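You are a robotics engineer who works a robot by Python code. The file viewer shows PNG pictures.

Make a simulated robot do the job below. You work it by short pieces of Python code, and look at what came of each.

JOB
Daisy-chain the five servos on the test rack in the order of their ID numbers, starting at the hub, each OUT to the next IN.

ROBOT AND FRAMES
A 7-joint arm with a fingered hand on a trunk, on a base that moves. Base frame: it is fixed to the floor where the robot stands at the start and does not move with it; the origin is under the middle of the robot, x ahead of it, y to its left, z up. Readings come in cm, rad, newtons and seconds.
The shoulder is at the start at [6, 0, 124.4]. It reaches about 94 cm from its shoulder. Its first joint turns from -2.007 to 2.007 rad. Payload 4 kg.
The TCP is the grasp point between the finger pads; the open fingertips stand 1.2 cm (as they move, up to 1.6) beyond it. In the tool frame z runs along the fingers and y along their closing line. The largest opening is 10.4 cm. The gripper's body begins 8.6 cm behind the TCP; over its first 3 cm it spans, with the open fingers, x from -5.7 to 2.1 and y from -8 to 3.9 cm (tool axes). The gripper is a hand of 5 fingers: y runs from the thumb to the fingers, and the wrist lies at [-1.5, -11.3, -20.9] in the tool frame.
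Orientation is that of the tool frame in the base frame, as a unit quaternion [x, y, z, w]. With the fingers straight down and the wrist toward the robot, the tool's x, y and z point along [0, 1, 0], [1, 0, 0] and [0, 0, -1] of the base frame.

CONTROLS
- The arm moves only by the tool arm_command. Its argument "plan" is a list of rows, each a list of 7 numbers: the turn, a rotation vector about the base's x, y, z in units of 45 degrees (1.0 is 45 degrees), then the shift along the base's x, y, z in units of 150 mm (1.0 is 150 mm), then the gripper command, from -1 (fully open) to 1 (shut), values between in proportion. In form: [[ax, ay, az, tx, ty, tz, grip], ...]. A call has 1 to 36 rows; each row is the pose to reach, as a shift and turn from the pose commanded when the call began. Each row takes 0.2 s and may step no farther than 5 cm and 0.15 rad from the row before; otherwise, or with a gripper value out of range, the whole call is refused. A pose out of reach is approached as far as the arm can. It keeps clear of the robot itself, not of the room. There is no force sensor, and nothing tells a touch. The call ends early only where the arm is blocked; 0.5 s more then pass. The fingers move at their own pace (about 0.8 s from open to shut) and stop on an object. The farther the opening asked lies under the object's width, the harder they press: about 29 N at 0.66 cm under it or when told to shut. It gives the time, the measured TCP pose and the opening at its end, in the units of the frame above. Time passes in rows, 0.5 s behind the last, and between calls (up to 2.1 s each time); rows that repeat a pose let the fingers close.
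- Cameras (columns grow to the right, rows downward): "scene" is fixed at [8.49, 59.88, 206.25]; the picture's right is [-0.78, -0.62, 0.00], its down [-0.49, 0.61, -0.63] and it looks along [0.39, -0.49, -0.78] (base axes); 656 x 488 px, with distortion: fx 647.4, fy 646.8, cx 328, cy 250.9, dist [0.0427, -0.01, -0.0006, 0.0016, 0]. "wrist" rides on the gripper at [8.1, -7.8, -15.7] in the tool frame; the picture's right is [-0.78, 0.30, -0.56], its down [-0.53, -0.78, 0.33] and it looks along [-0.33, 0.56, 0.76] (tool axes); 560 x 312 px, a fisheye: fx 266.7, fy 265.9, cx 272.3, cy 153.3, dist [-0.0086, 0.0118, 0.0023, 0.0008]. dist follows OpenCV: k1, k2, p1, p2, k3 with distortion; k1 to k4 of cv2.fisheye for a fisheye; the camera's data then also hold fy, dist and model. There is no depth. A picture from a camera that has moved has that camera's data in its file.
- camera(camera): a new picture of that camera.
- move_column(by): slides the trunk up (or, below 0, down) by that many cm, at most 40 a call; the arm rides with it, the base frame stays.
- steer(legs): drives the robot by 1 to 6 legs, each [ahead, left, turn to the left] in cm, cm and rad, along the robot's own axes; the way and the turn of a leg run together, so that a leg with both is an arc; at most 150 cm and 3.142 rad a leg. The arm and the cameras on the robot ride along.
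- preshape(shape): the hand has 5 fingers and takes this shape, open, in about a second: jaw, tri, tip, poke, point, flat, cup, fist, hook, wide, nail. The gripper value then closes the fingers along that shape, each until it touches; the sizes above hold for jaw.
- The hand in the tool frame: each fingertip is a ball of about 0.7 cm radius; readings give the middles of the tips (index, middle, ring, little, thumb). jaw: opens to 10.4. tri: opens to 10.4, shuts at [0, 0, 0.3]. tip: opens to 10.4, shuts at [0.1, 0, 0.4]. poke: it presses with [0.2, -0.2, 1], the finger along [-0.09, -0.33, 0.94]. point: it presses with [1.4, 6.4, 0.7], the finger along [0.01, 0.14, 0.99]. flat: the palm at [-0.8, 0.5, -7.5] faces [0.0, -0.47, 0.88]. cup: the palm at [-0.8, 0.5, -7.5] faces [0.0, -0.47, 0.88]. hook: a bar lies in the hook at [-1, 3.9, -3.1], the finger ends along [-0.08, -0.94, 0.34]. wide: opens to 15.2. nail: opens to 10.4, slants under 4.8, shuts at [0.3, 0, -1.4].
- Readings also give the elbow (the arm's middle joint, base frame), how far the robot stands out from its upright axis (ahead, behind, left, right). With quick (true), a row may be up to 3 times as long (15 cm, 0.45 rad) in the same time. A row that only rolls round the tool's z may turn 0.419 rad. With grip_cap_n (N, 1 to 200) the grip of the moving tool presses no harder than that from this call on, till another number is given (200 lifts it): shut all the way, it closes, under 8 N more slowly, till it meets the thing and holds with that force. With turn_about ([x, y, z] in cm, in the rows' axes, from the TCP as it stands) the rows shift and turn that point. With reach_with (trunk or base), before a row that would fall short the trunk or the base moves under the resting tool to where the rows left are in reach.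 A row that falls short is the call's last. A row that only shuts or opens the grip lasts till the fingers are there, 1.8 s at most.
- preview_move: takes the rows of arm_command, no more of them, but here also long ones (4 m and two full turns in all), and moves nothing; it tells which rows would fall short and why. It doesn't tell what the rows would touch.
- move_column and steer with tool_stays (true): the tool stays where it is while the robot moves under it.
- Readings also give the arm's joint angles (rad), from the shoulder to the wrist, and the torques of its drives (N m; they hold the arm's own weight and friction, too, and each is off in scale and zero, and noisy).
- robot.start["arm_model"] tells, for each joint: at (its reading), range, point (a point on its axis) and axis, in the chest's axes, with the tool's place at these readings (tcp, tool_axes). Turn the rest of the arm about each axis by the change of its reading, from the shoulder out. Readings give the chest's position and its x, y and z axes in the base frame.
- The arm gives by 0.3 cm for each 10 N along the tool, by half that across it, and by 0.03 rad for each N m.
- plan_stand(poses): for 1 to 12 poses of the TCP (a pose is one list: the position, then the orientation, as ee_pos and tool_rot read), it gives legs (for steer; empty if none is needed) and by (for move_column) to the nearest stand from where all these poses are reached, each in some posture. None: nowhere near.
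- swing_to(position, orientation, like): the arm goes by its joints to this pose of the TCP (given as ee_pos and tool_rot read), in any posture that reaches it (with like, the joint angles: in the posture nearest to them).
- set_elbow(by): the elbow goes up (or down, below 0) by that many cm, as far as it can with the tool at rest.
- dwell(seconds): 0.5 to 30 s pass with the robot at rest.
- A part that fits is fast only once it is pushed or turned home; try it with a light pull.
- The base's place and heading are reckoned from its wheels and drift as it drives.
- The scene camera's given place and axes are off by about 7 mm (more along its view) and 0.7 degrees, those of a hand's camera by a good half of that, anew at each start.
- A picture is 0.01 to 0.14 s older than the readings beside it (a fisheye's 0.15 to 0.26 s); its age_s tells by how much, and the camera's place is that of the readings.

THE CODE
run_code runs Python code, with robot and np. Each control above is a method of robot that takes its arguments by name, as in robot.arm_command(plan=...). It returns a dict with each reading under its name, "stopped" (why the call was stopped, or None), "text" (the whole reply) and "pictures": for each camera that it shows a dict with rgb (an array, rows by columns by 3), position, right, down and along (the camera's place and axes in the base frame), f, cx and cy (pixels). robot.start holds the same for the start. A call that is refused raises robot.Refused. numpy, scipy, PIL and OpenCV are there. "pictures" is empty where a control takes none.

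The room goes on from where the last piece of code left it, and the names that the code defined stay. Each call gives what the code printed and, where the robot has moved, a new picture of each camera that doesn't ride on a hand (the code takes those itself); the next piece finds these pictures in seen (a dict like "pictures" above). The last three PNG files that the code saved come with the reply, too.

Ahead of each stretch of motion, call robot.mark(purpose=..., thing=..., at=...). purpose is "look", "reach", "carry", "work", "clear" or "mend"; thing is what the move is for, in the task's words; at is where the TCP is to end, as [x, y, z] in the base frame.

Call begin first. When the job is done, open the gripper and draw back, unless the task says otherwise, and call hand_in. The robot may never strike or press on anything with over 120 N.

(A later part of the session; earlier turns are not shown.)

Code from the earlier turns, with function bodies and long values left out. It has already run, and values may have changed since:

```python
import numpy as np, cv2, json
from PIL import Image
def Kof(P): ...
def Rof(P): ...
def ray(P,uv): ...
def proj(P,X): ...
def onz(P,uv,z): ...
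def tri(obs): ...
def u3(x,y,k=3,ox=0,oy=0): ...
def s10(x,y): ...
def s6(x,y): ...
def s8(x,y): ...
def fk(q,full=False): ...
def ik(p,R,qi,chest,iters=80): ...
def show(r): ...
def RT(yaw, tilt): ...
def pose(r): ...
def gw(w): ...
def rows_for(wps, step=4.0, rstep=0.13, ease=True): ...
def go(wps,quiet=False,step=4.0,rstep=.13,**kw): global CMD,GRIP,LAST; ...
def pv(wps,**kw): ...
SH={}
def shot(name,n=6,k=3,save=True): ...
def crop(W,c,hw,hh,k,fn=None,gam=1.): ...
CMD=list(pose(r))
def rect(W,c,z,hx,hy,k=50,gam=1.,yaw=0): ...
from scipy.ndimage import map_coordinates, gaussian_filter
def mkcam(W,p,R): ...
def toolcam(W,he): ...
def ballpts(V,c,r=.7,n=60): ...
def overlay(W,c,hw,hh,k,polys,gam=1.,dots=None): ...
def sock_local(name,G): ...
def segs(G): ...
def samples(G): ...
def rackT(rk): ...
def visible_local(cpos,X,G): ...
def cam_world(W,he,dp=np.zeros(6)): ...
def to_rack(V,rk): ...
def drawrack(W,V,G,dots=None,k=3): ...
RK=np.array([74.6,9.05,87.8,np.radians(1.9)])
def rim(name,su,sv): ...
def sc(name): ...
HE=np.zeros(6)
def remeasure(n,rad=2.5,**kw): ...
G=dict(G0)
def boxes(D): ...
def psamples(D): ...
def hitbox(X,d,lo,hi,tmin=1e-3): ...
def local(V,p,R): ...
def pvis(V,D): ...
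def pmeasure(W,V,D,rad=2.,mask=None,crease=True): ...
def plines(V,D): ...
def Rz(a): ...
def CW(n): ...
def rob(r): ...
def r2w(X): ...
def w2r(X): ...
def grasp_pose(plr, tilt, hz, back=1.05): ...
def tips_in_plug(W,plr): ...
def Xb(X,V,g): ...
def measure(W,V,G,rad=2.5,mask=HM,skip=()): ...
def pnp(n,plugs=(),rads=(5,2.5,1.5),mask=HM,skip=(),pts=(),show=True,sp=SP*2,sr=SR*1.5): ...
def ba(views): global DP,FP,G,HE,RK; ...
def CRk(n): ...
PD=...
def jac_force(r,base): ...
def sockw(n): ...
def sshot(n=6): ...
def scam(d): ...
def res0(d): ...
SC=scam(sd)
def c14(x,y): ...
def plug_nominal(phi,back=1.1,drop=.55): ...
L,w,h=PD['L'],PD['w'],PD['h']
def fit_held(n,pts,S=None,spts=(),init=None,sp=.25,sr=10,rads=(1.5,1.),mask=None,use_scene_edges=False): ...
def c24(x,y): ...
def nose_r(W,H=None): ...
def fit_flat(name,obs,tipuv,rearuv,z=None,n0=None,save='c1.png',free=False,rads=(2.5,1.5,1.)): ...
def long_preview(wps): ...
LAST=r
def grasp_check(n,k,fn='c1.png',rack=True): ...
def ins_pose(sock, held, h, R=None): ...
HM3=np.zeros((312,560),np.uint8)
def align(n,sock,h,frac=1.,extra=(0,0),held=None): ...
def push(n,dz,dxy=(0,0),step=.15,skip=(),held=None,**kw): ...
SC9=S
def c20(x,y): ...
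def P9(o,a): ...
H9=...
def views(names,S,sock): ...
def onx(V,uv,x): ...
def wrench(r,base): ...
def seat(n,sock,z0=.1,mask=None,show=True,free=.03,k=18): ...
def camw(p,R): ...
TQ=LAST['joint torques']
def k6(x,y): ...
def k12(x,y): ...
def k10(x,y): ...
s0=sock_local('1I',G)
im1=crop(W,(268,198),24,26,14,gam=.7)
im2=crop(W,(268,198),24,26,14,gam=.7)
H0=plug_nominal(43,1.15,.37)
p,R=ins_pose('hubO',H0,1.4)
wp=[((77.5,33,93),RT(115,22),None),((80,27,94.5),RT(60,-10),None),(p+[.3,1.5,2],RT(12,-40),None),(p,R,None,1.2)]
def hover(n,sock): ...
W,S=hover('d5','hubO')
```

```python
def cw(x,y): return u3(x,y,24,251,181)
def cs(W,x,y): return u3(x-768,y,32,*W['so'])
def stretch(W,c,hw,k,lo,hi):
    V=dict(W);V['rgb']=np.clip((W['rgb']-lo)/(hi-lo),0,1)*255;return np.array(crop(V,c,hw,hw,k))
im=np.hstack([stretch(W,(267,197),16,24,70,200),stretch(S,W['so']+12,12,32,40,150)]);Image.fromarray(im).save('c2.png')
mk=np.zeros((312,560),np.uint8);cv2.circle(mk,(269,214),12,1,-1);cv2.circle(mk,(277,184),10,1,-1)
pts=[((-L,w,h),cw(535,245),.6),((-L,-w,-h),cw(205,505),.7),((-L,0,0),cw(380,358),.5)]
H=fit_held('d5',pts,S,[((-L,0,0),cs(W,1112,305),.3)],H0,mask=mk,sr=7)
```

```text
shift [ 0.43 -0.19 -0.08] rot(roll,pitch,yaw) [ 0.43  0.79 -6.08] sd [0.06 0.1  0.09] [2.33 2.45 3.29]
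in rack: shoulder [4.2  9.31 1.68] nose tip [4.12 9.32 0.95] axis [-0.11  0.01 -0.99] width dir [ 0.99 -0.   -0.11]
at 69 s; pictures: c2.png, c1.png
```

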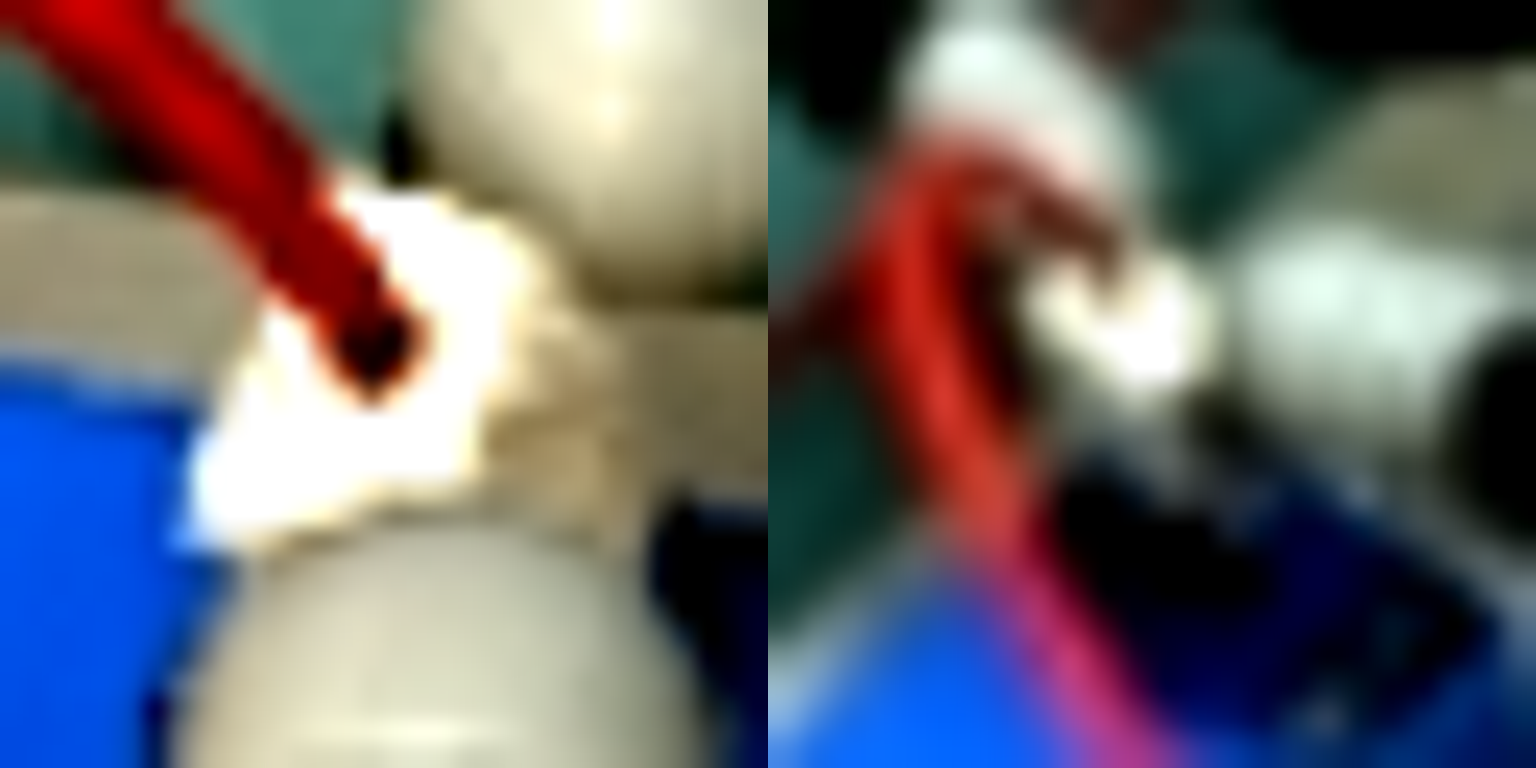

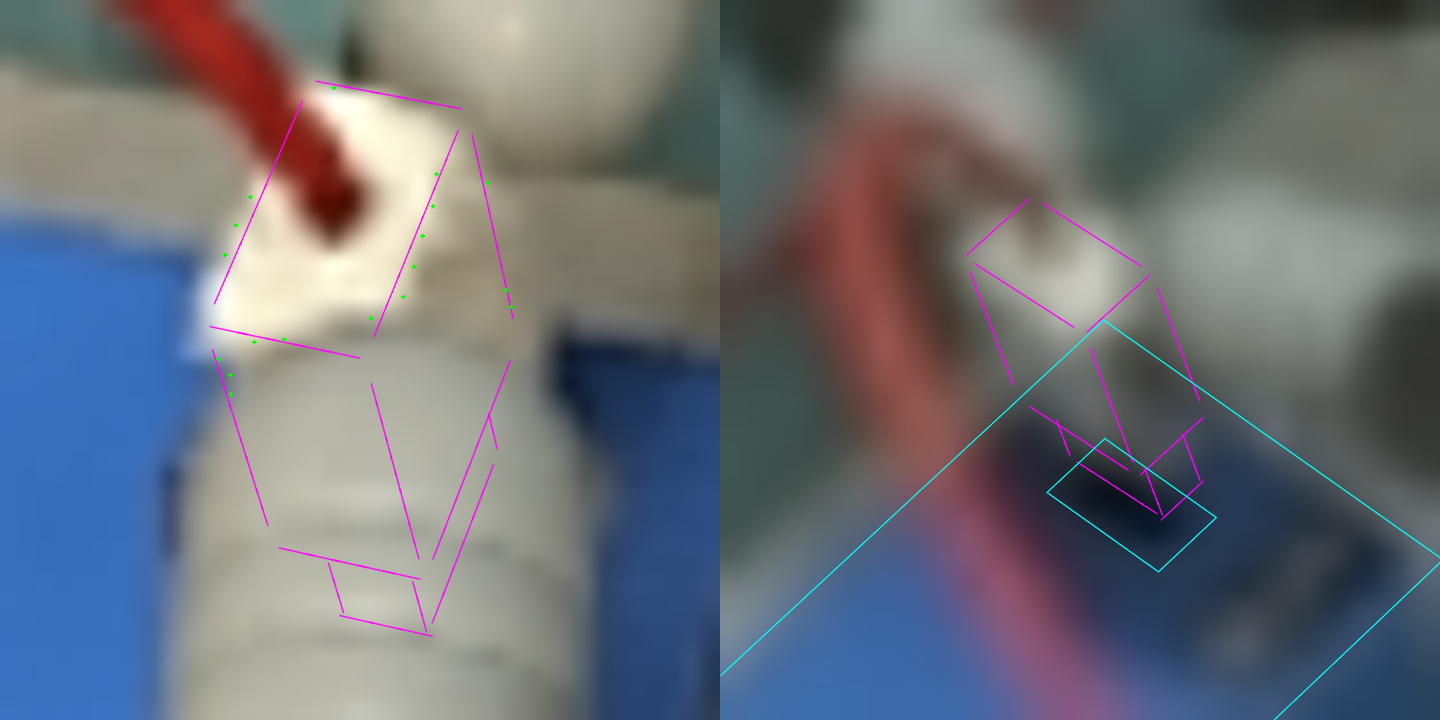

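```python
p,R=align('d5','hubO',.35,.5,extra=(-.05,0))
robot.mark(purpose='work',thing='plug into the hub OUT',at=(p-[0,0,1.1]).tolist())
go([(p,R,None,.4)]);TQ=LAST['joint torques'];print(TQ)
W,S=hover('d6','hubO')
im=np.hstack([stretch(W,(267,197),16,24,30,230),stretch(S,W['so']+12,12,32,20,170)]);Image.fromarray(im).save('c2.png')
H2=fit_held('d6',pts,S,[],H,mask=mk,sr=5,sp=.15)
```

```text
turn [-0.21 -3.14  0.1 ] nose shift [ 0.34 -0.11 -0.6 ]
t 70.0 n 2 pos [78.84 18.65 90.17] err [-0.01 -0.08 -0.1 ] roterr [ 0.01  0.29 -0.01] w 0.83 q [ 0.59  1.3   0.86  1.7  -0.77 -0.2   0.53] tips [0.33, 0.99, -1.42] [0.26, -1.41, -1.5] chest [17.24, 0.07, 116.31]
[-0.31, -18.95, 4.19, -2.15, -0.28, -1.55, -0.15]
d6 edges 32 med 0.08 dp [-0.08  0.14  0.05] [ 0.08  0.07 -0.1 ] TCP [78.76 18.79 90.22] minus cmd [-0.09  0.06 -0.05] [ 0.09  0.36 -0.11]
wrist origin 251,181 k24; scene origin [180 290] k32 at x offset 768
shift [ 0.04 -0.02 -0.02] rot(roll,pitch,yaw) [-0.21  0.16 -1.17] sd [0.08 0.09 0.12] [2.24 2.35 2.54]
in rack: shoulder [4.49 9.24 1.01] nose tip [4.43 9.25 0.28] axis [-0.08  0.01 -1.  ] width dir [ 1.   -0.   -0.08]
at 70 s; pictures: scene, w_d6.png, c2.png, c1.png
```

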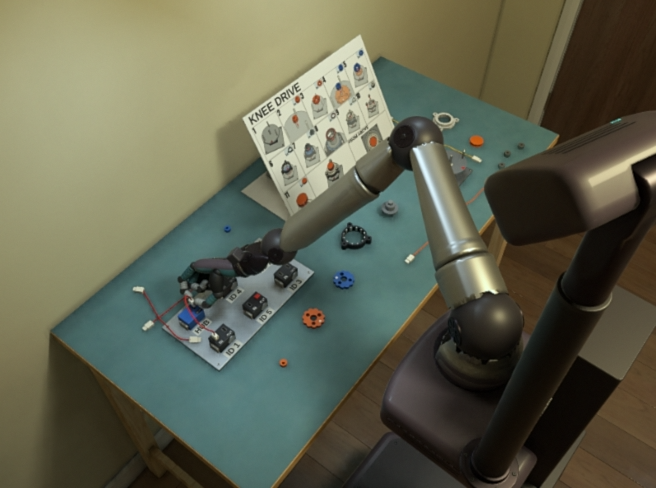

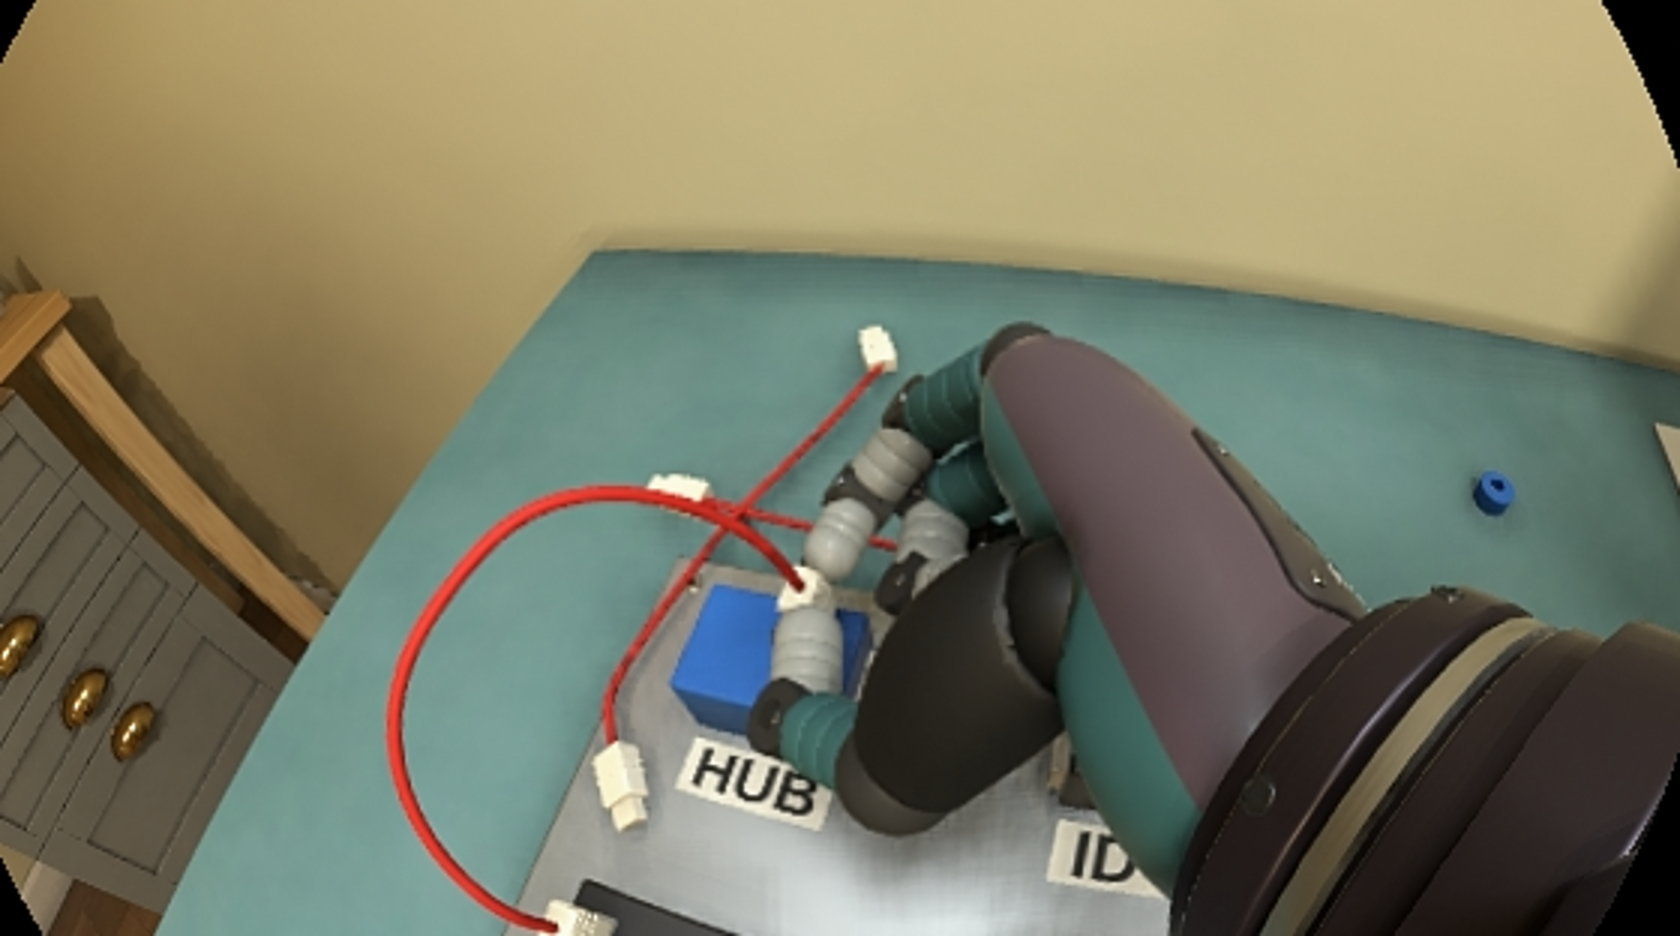

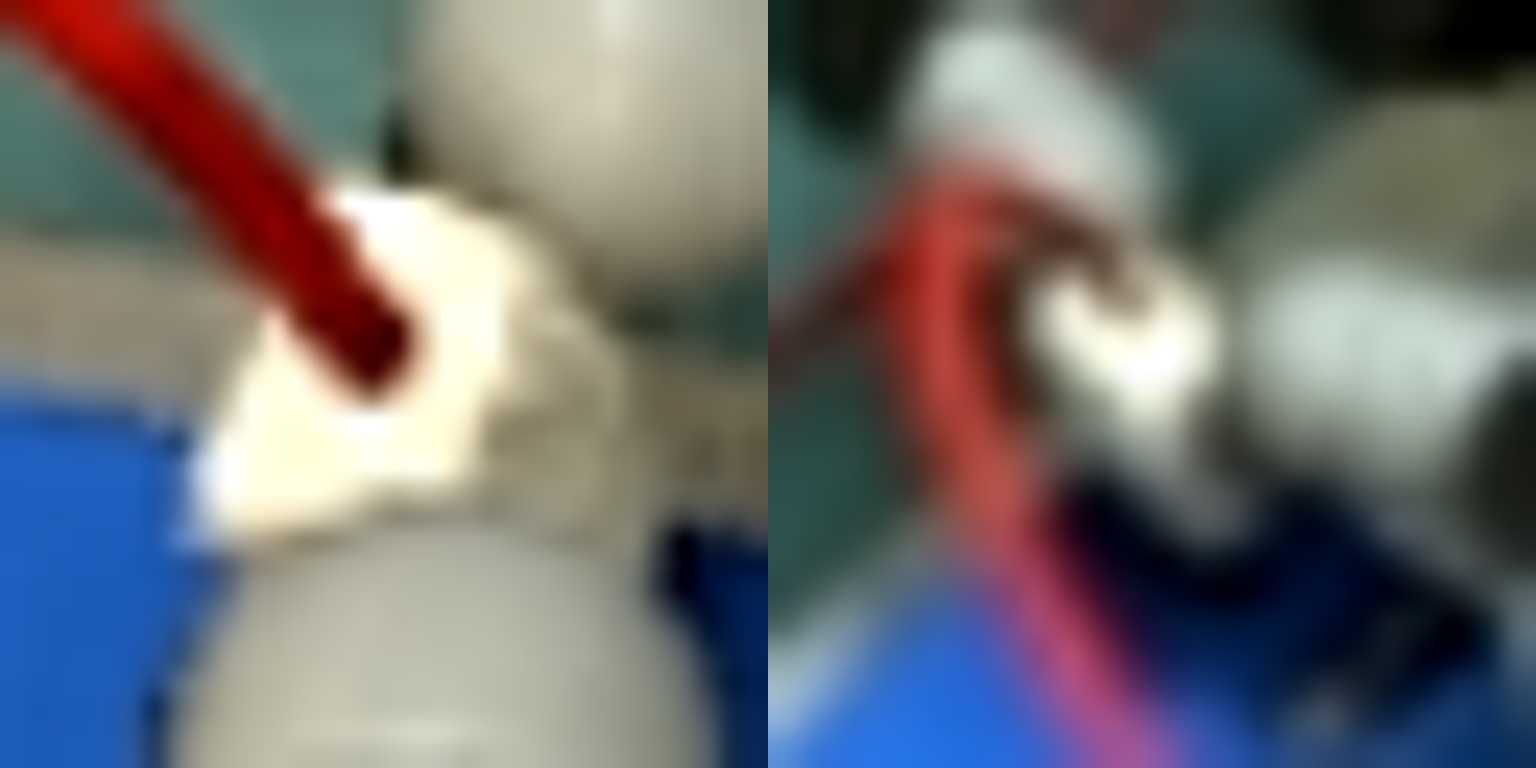

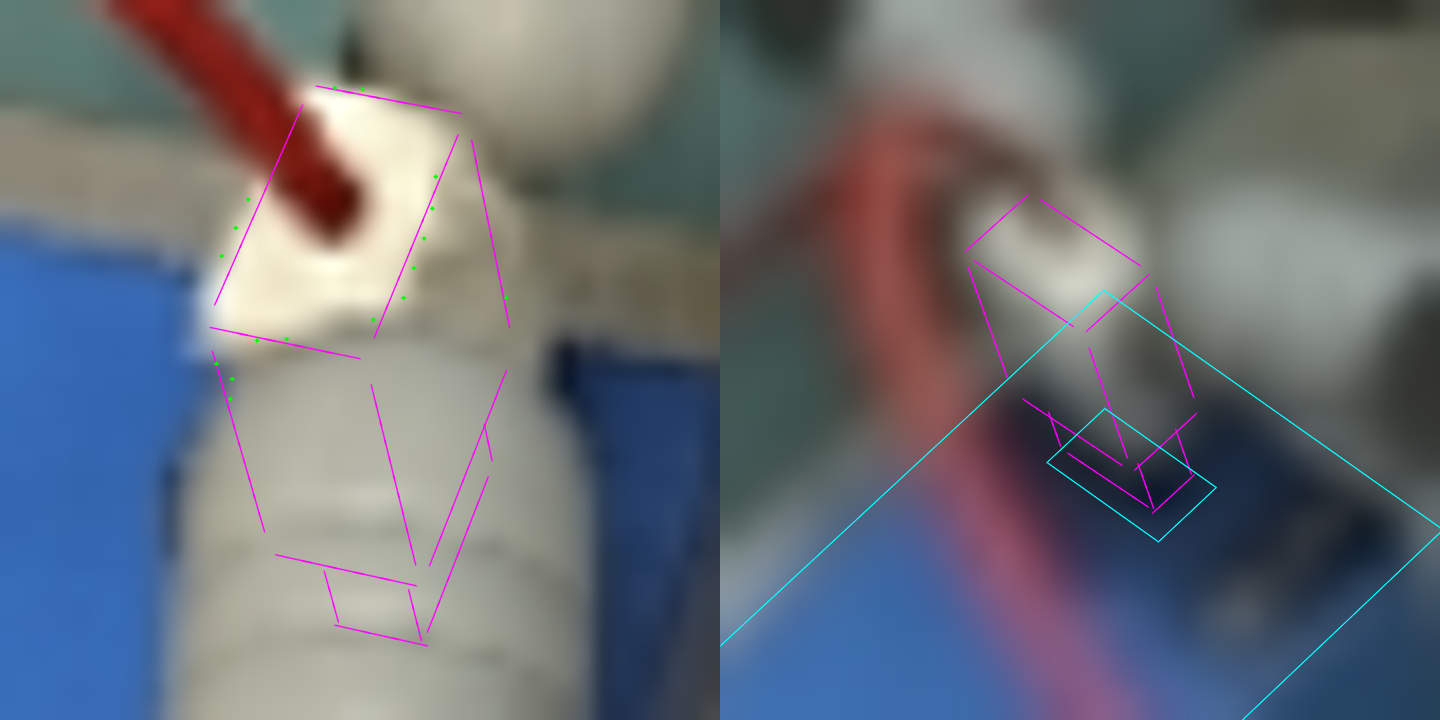

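```python
nl,nw,nh=PD['nl'],PD['nw'],PD['nh']
# synthesis fit of the held plug in the scene picture
def render_faces(V,x0,y0,nx,ny,ss=6):
    gx,gy=np.meshgrid(x0-.5+(np.arange(nx*ss)+.5)/ss,y0-.5+(np.arange(ny*ss)+.5)/ss)
    return gx,gy
def plug_cover(Vl,d,shape,ss,sig):
    o=Vl['position'];best=np.full(len(d),1e9);face=np.full(len(d),-1)
    for lo,hi in boxes(PD):
        with np.errstate(all='ignore'): t1=(lo-o)/d;t2=(hi-o)/d
        tn=np.minimum(t1,t2);k=tn.argmax(1);tn=tn.max(1);tf=np.maximum(t1,t2).min(1);hit=(tn<tf)&(tn<best)
        best[hit]=tn[hit];face[hit]=k[hit]
    out=[]
    for k in range(3):
        a=gaussian_filter((face==k).reshape(shape).astype(float),sig*ss);out.append(a[ss//2::ss,ss//2::ss])
    return out
def synth(S,p,R,c,hw=9,ss=7,sig=.75,cols=(215,75,115),bg=45):
    x0,y0=int(round(c[0]-hw)),int(round(c[1]-hw));gx,gy=render_faces(SC,x0,y0,2*hw,2*hw,ss)
    d=ray(SC,np.c_[gx.ravel(),gy.ravel()])@R;cv=plug_cover(local(SC,p,R),d,gx.shape,ss,sig)
    return bg*(1-sum(cv))+sum(a*b for a,b in zip(cv,cols))
def held_in_rack(W,H): Rr,_=rackT(RK);return w2r(W['vp']+W['vR']@H[0]),Rr.T@W['vR']@H[1]
pts=[((-L,w,h),cw(535,245),.6),((-L,-w,-h),cw(205,505),.7),((-L,0,0),cw(380,358),.5),((0,w,h),cw(660,440),1.2)]
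H3=fit_held('d6',pts,S,[((-L,0,0),cs(W,1125,330),.25),((nl,-nw,-nh),cs(W,1215,560),.3)],H0,mask=mk,sr=7,rads=())
def cmp(W,S,Hs,fn='c2.png'):
    c=proj(SC,held_in_rack(W,Hs[0])[0])[0];x0,y0=int(round(c[0]-9)),int(round(c[1]-9))
    ims=[S['rgb'][y0:y0+18,x0:x0+18,0]]+[synth(S,*held_in_rack(W,H),c,bg=35,cols=(190,70,105)) for H in Hs]
    a=np.hstack([cv2.resize(np.clip(i*1.5,0,255).astype(np.float32),None,fx=28,fy=28,interpolation=cv2.INTER_CUBIC) for i in ims]).clip(0,255).astype(np.uint8)
    a=np.dstack([a]*3);a[::84]=(0,160,255);a[:,::84]=(0,160,255);Image.fromarray(a).save(fn)
cmp(W,S,[H2,H3]);cmp(SH['c9'],SC9,[H9],'c3.png')
```

```text
shift [ 0.33 -0.03  0.04] rot(roll,pitch,yaw) [ 3.97 -2.46  1.85] sd [0.06 0.05 0.06] [2.71 1.77 1.65]
in rack: shoulder [4.68 9.1  1.15] nose tip [4.73 9.07 0.43] axis [ 0.08 -0.05 -1.  ] width dir [ 0.99 -0.07  0.08]
at 70 s; pictures: c1.png, c2.png, c3.png
```

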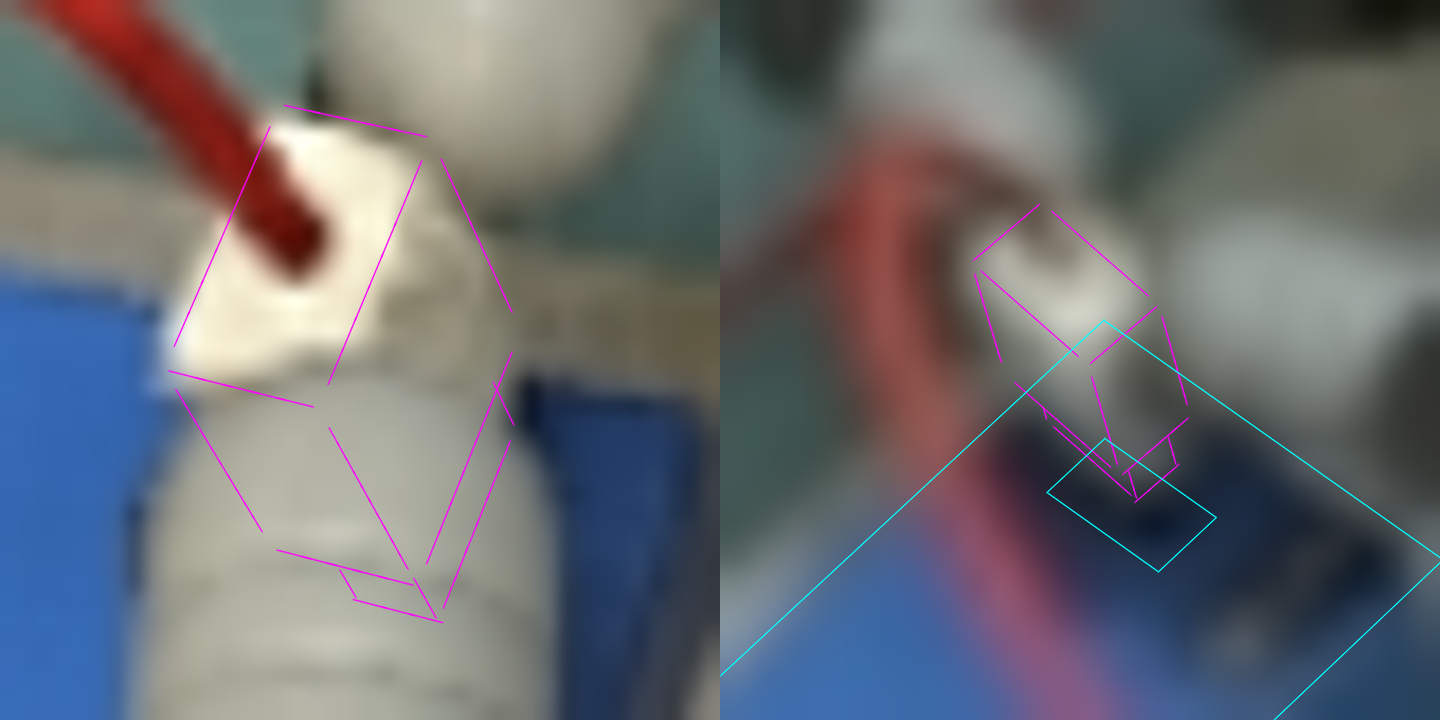

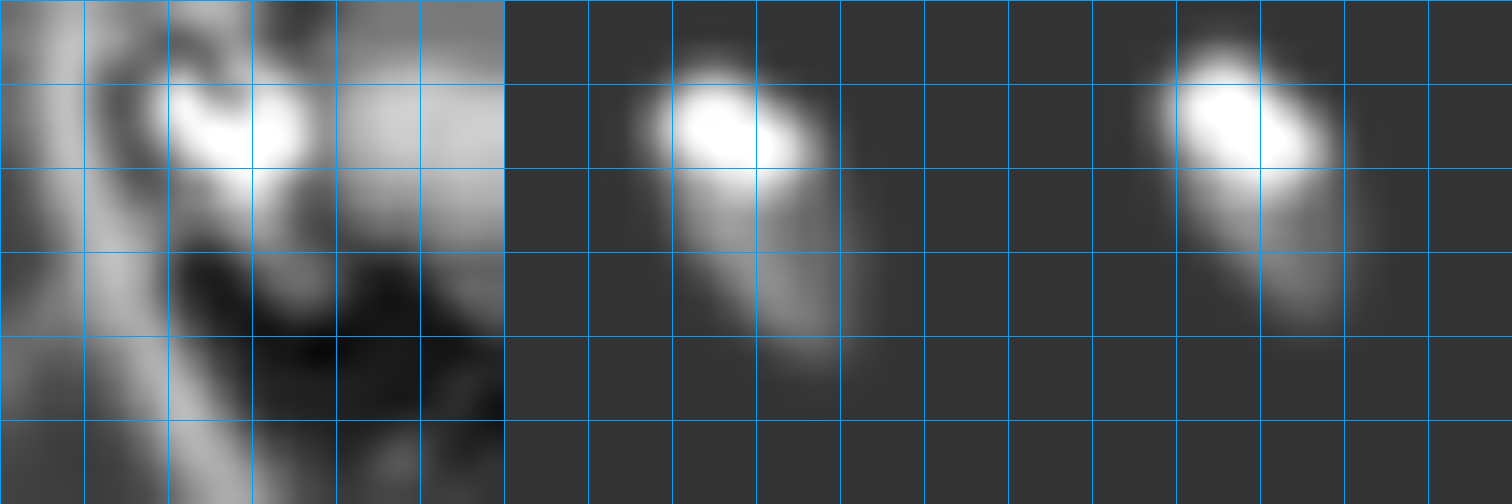

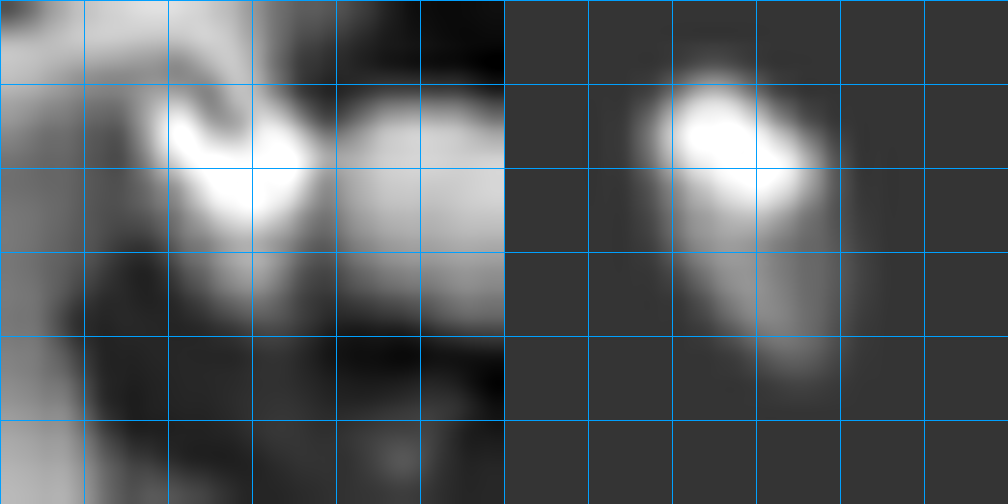

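```python
W=shot('d6b',n=20,save=False)
def enh(W,lo,hi):
    a=W['rgb'][185:207,260:282];a=np.clip((a-lo)/(hi-lo),0,1)*255
    return cv2.resize(a.astype(np.float32),None,fx=24,fy=24,interpolation=cv2.INTER_CUBIC).clip(0,255).astype(np.uint8)
ims=[enh(SH['d4'],60,160),enh(SH['d5'],70,200),enh(W,70,200)]
ims2=[enh(SH['d3'],20,160),enh(SH['c7'],70,200),enh(SH['c6'],70,200)]
Image.fromarray(np.vstack([np.hstack(ims),np.hstack(ims2)])).save('c1.png')
Vt=toolcam(W,HE)
for Hh in(H2,H3): print([(np.round((proj(local(Vt,*Hh),c)[0]-[260,185]+.5)*24)) for c in[(-L,w,h),(0,w,h),(nl,nw,nh)]])
```

```text
[array([334., 129.]), array([398., 443.]), array([369., 596.])]
[array([335., 112.]), array([454., 369.]), array([447., 499.])]
at 70 s; pictures: c1.png
```

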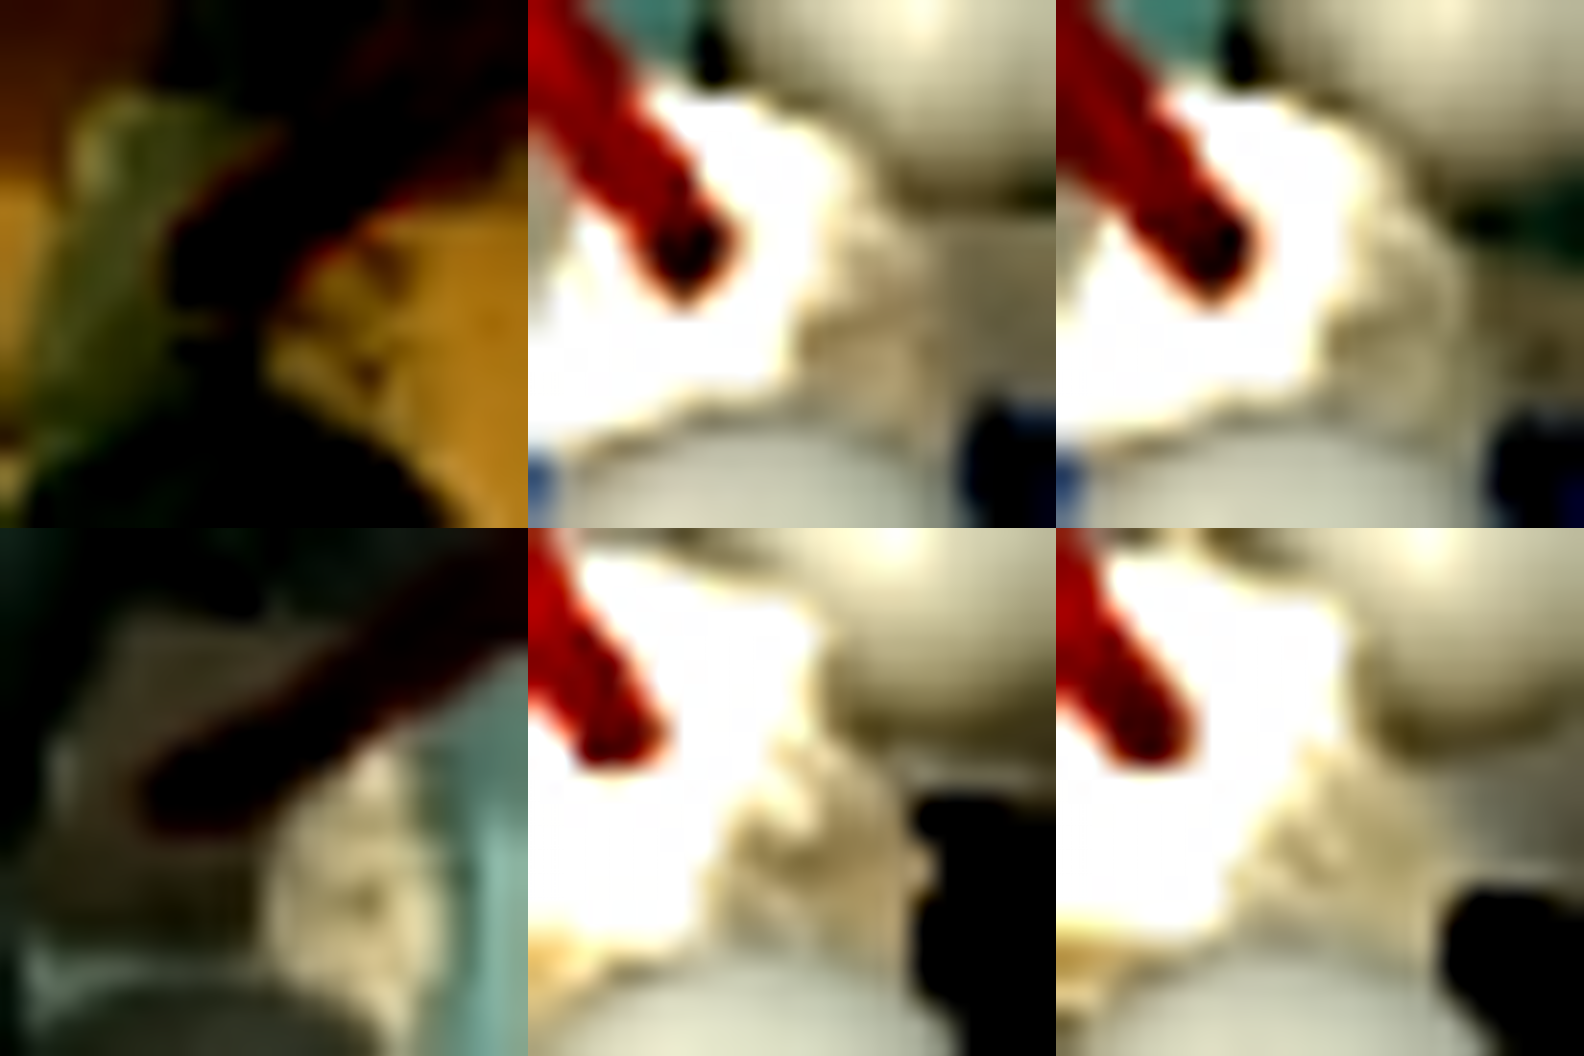

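```python
def ce(x,y): return u3(x,y,24,260,185)
pts=[((-L,w,h),ce(328,140),.5),((-L,-w,-h),cw(205,505),.7),((-L,0,0),cw(380,358),.5),((0,w,h),ce(448,400),.6)]
W=SH['d6']
H4=fit_held('d6',pts,S,[((-L,0,0),cs(W,1125,330),.25),((nl,-nw,-nh),cs(W,1230,565),.5)],H0,mask=mk,sr=4,rads=())
p,R=align('d6','hubO',.1,.5)
go([(p,R,None,.3)]);TQ=LAST['joint torques']
W,S=push('d7',.45,skip=['hubO'],held=H4)
views(['d6','d7'],S,'hubO')
```

```text
shift [ 0.36 -0.12  0.04] rot(roll,pitch,yaw) [ 2.98 -2.37 -1.78] sd [0.05 0.05 0.06] [2.2  1.49 1.47]
in rack: shoulder [4.58 9.11 1.13] nose tip [4.6  9.07 0.4 ] axis [ 0.02 -0.04 -1.  ] width dir [ 1.   -0.05  0.02]
turn [1.24 0.55 1.53] nose shift [-0.1   0.12 -0.3 ]
t 70.9 n 2 pos [78.74 18.9  89.83] err [-0.01  0.07 -0.16] roterr [ 0.05  0.32 -0.11] w 0.88 q [ 0.64  1.37  0.93  1.67 -0.83 -0.14  0.53] tips [0.33, 0.99, -1.42] [0.26, -1.41, -1.5] chest [17.23, 0.06, 116.31]
t 72.0 n 3 pos [78.74 18.84 89.54] err [-0.01  0.01  0.  ] roterr [ 0.05  0.32 -0.11] w 0.89 q [ 0.63  1.38  0.92  1.67 -0.84 -0.14  0.53] tips [0.33, 0.99, -1.42] [0.27, -1.33, -1.54] chest [17.22, 0.06, 116.32]
F [0.56 0.57 3.55]
d7 edges 34 med 0.09 dp [-0.05  0.04 -0.03] [ 0.05  0.09 -0.12] TCP [78.69 18.88 89.51] minus cmd [-0.06  0.04 -0.02] [ 0.1   0.4  -0.24]
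nose if unmoved in hand [ 4.53  9.18 -0.32]
at 72 s; pictures: scene, c1.png
```

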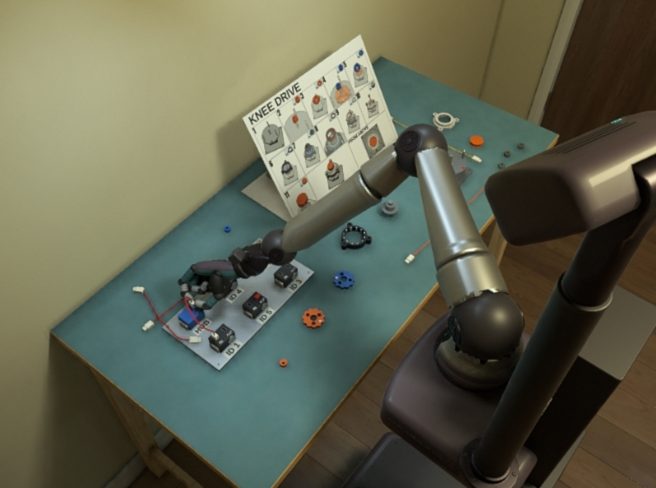

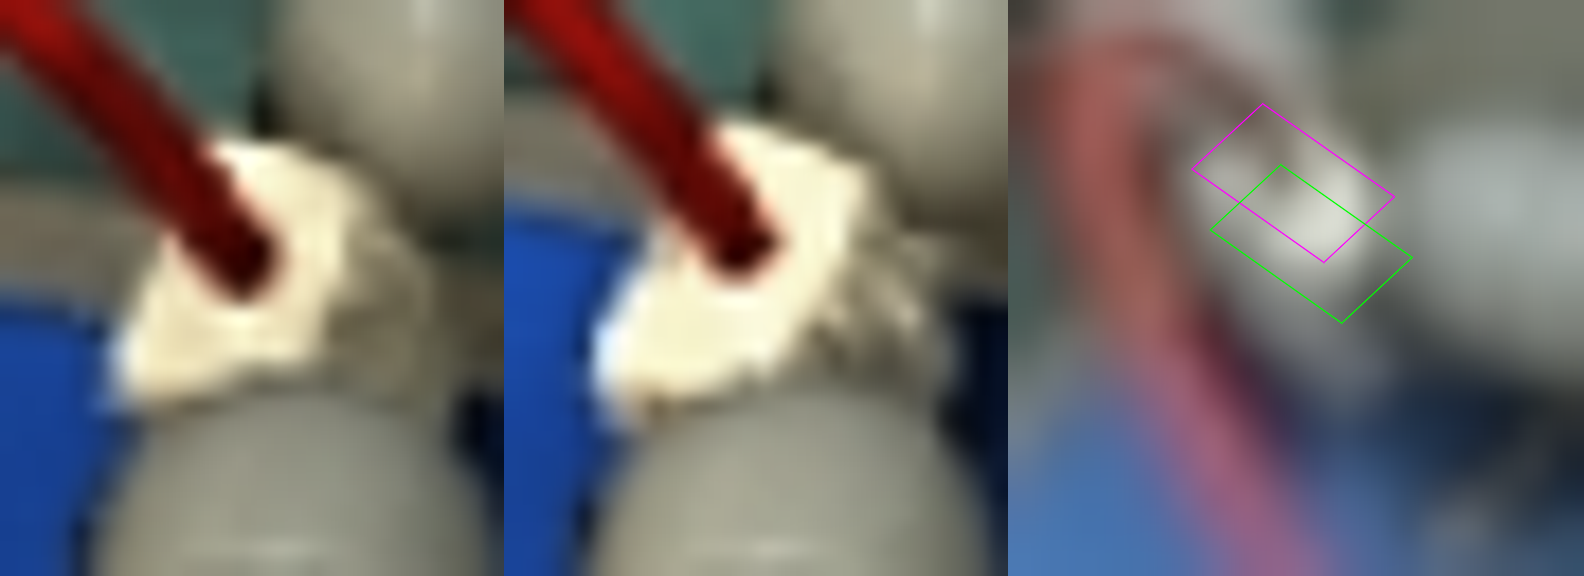

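```python
def cv_(x,y): return u3(x-504,y,18,253,181)
c=proj(SC,sock_local('hubO',G)+[0,0,1])[0];so=np.round(c-9).astype(int)
pts7=[((-L,w,h),cv_(868,172),.5),((-L,w,-h),cv_(728,120),.7),((-L,-w,-h),cv_(597,390),.6),((-L,0,0),cv_(742,255),.5),((0,w,h),cv_(953,338),.6)]
H5=fit_held('d7',pts7,S,[((-L,0,0),u3(1282-1008,200,32,*so),.25)],H4,mask=mk,sr=10,sp=.2,rads=())
cmp(SH['d7'],S,[H5])
```

```text
shift [-0.07  0.1  -0.09] rot(roll,pitch,yaw) [2.98 2.12 4.14] sd [0.05 0.06 0.07] [2.33 1.87 1.74]
in rack: shoulder [4.62 9.29 0.48] nose tip [ 4.68  9.29 -0.25] axis [ 0.08  0.01 -1.  ] width dir [ 0.99 -0.08  0.08]
at 72 s; pictures: c1.png, c2.png
```

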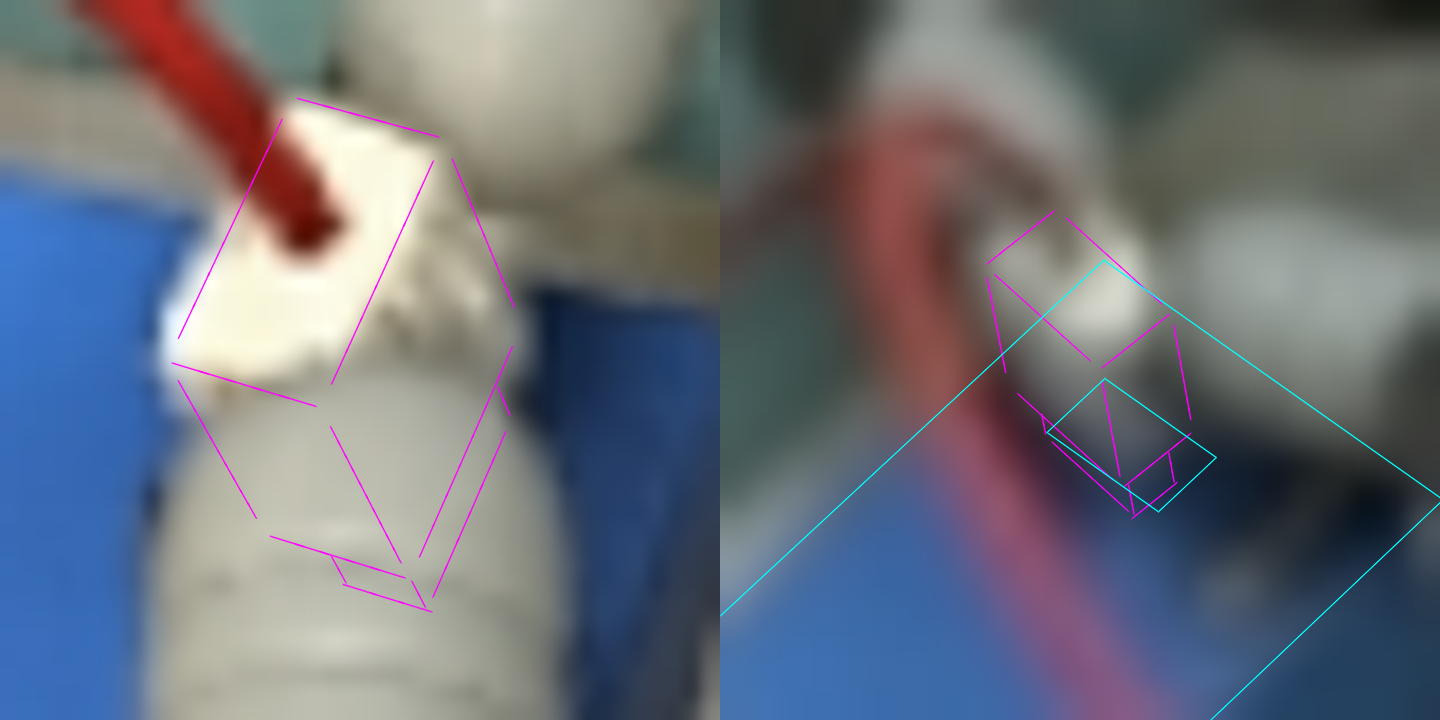

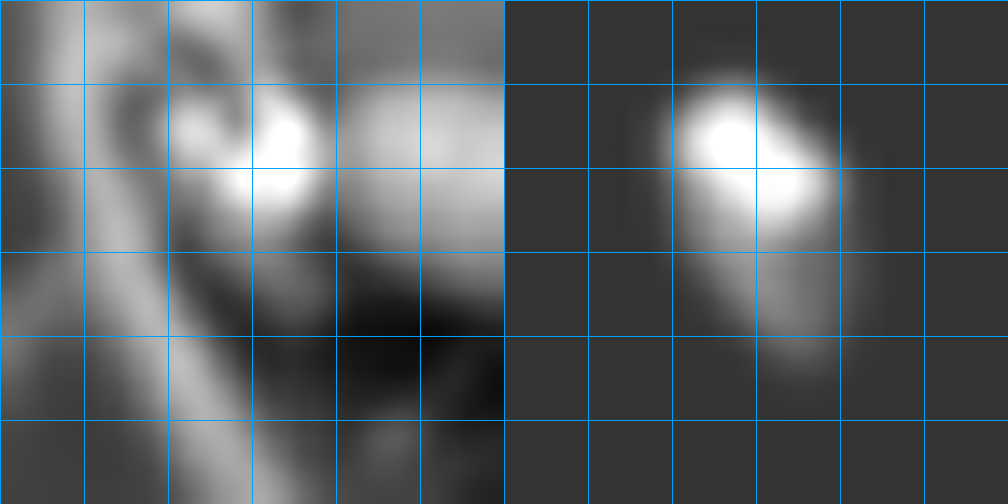

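```python
W,S=push('d8',.3,(-.04,0),skip=['hubO'],held=H5,grip_cap_n=12)
views(['d7','d8'],S,'hubO')
```

```text
t 73.0 n 3 pos [78.73 18.81 89.32] err [ 0.02 -0.02  0.08] roterr [ 0.16  0.28 -0.21] w 0.72 q [ 0.64  1.38  0.93  1.67 -0.84 -0.14  0.53] tips [0.49, 0.91, -1.48] [0.27, -1.33, -1.54] chest [17.15, -0.03, 116.49]
F [ 0.25 -1.03  6.18]
d8 edges 36 med 0.08 dp [-0.06 -0.    0.03] [ 0.04  0.06 -0.08] TCP [78.67 18.81 89.35] minus cmd [-0.03 -0.03  0.11] [ 0.2   0.33 -0.3 ]
nose if unmoved in hand [ 4.66  9.22 -0.41]
at 73 s; pictures: scene, c1.png
```

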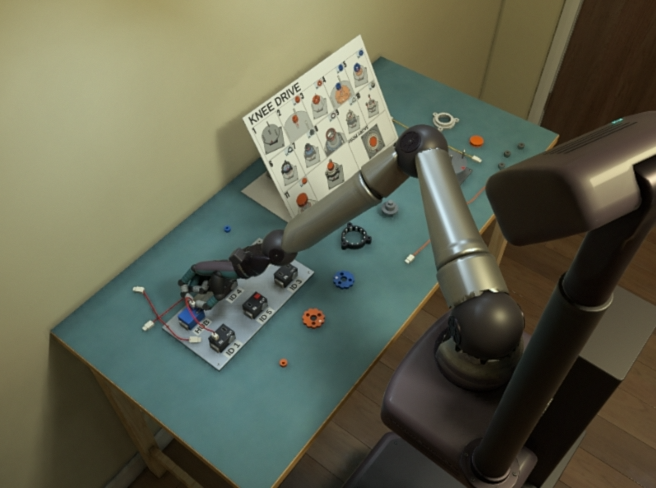

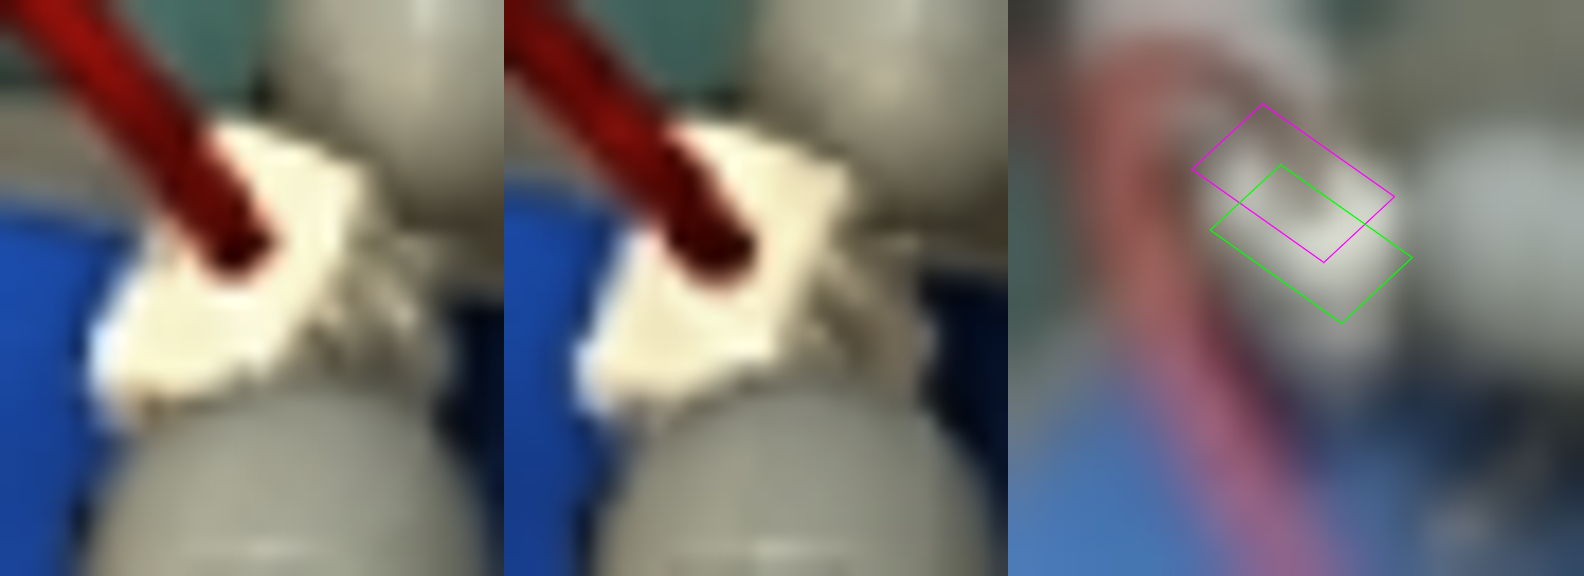

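```python
W,S=push('d9',.72,(-.03,0),skip=['hubO'],held=H5,grip_cap_n=16)
views(['d8','d9'],S,'hubO')
im=seat('d9','hubO',.1,mk,False);Image.fromarray(im).save('c2.png')
```

```text
t 74.4 n 5 pos [78.66 18.86 88.87] err [-0.02  0.03  0.35] roterr [-0.19  0.05 -0.14] w 0.72 q [ 0.63  1.39  0.92  1.66 -0.84 -0.15  0.52] tips [0.4, 0.97, -1.39] [0.27, -1.33, -1.54] chest [17.13, -0.03, 116.49]
F [ 1.26 -1.43  8.72]
d9 edges 40 med 0.12 dp [ 0.   -0.02 -0.02] [ 0.13  0.11 -0.12] TCP [78.66 18.84 88.85] minus cmd [-0.01  0.01  0.33] [-0.07  0.16 -0.26]
nose if unmoved in hand [ 4.65  9.25 -0.92]
d9 hubO shoulder offset [-0.01  0.02  0.09] n 9
at 74 s; pictures: scene, c1.png, c2.png
```

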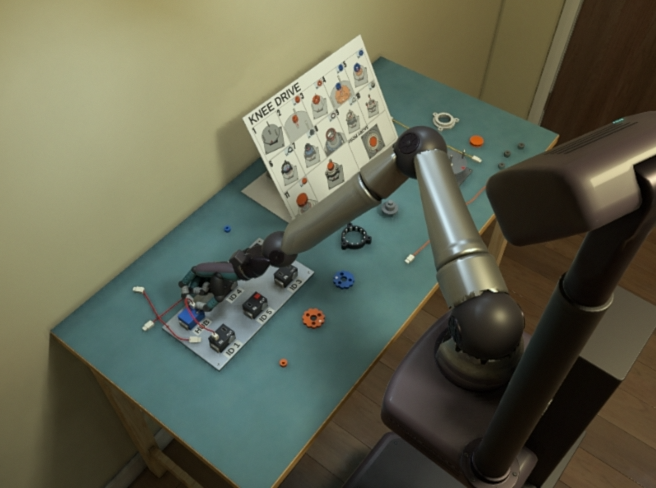

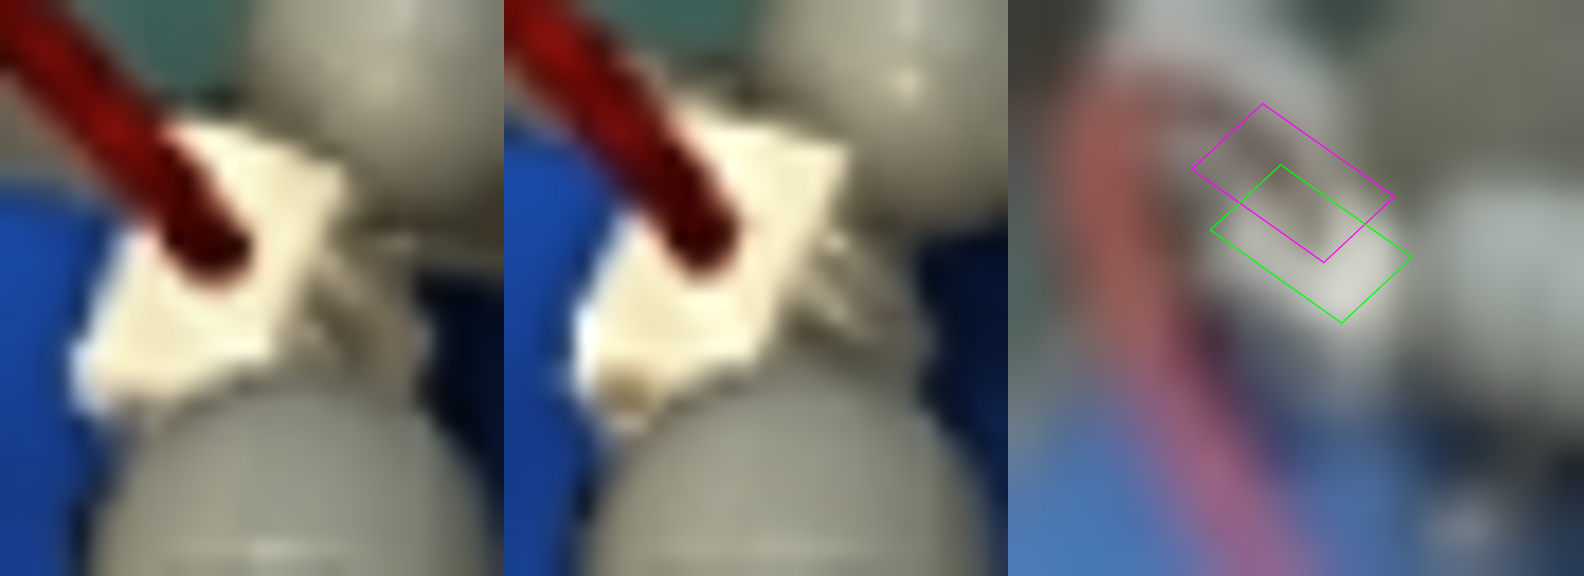

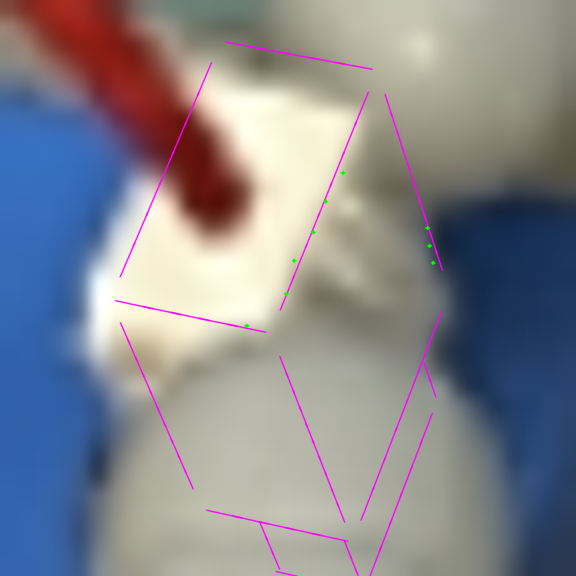

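```python
W,S=push('d10',.45,(0,0),step=.23,skip=['hubO'],held=H5,grip_cap_n=22)
views(['d9','d10'],S,'hubO')
def root(n,sock,uv,z=1.64):
    return proj(CRk(n),sock_local(sock,G)+[0,0,z])[0]-uv
for n in('d9','d10'): print(n,(proj(CRk(n),sock_local('hubO',G)+[0,0,1.64])[0]-[253,181]+.5)*18)
```

```text
t 75.0 n 2 pos [78.71 18.7  88.71] err [ 0.03 -0.13  0.64] roterr [-0.08 -0.13 -0.31] w 0.72 q [ 0.63  1.4   0.92  1.66 -0.85 -0.15  0.52] tips [0.4, 0.97, -1.39] [0.27, -1.33, -1.54] chest [16.99, 0.02, 116.56]
F [-2.36 -2.91 18.86]
d10 edges 40 med 0.1 dp [-0.03  0.13 -0.02] [ 0.05  0.05 -0.02] TCP [78.68 18.83 88.69] minus cmd [ 0.   -0.    0.63] [-0.02 -0.08 -0.33]
nose if unmoved in hand [ 4.67  9.25 -1.07]
d9 [236.88 231.94]
d10 [226.12 211.32]
at 75 s; pictures: scene, c1.png
```

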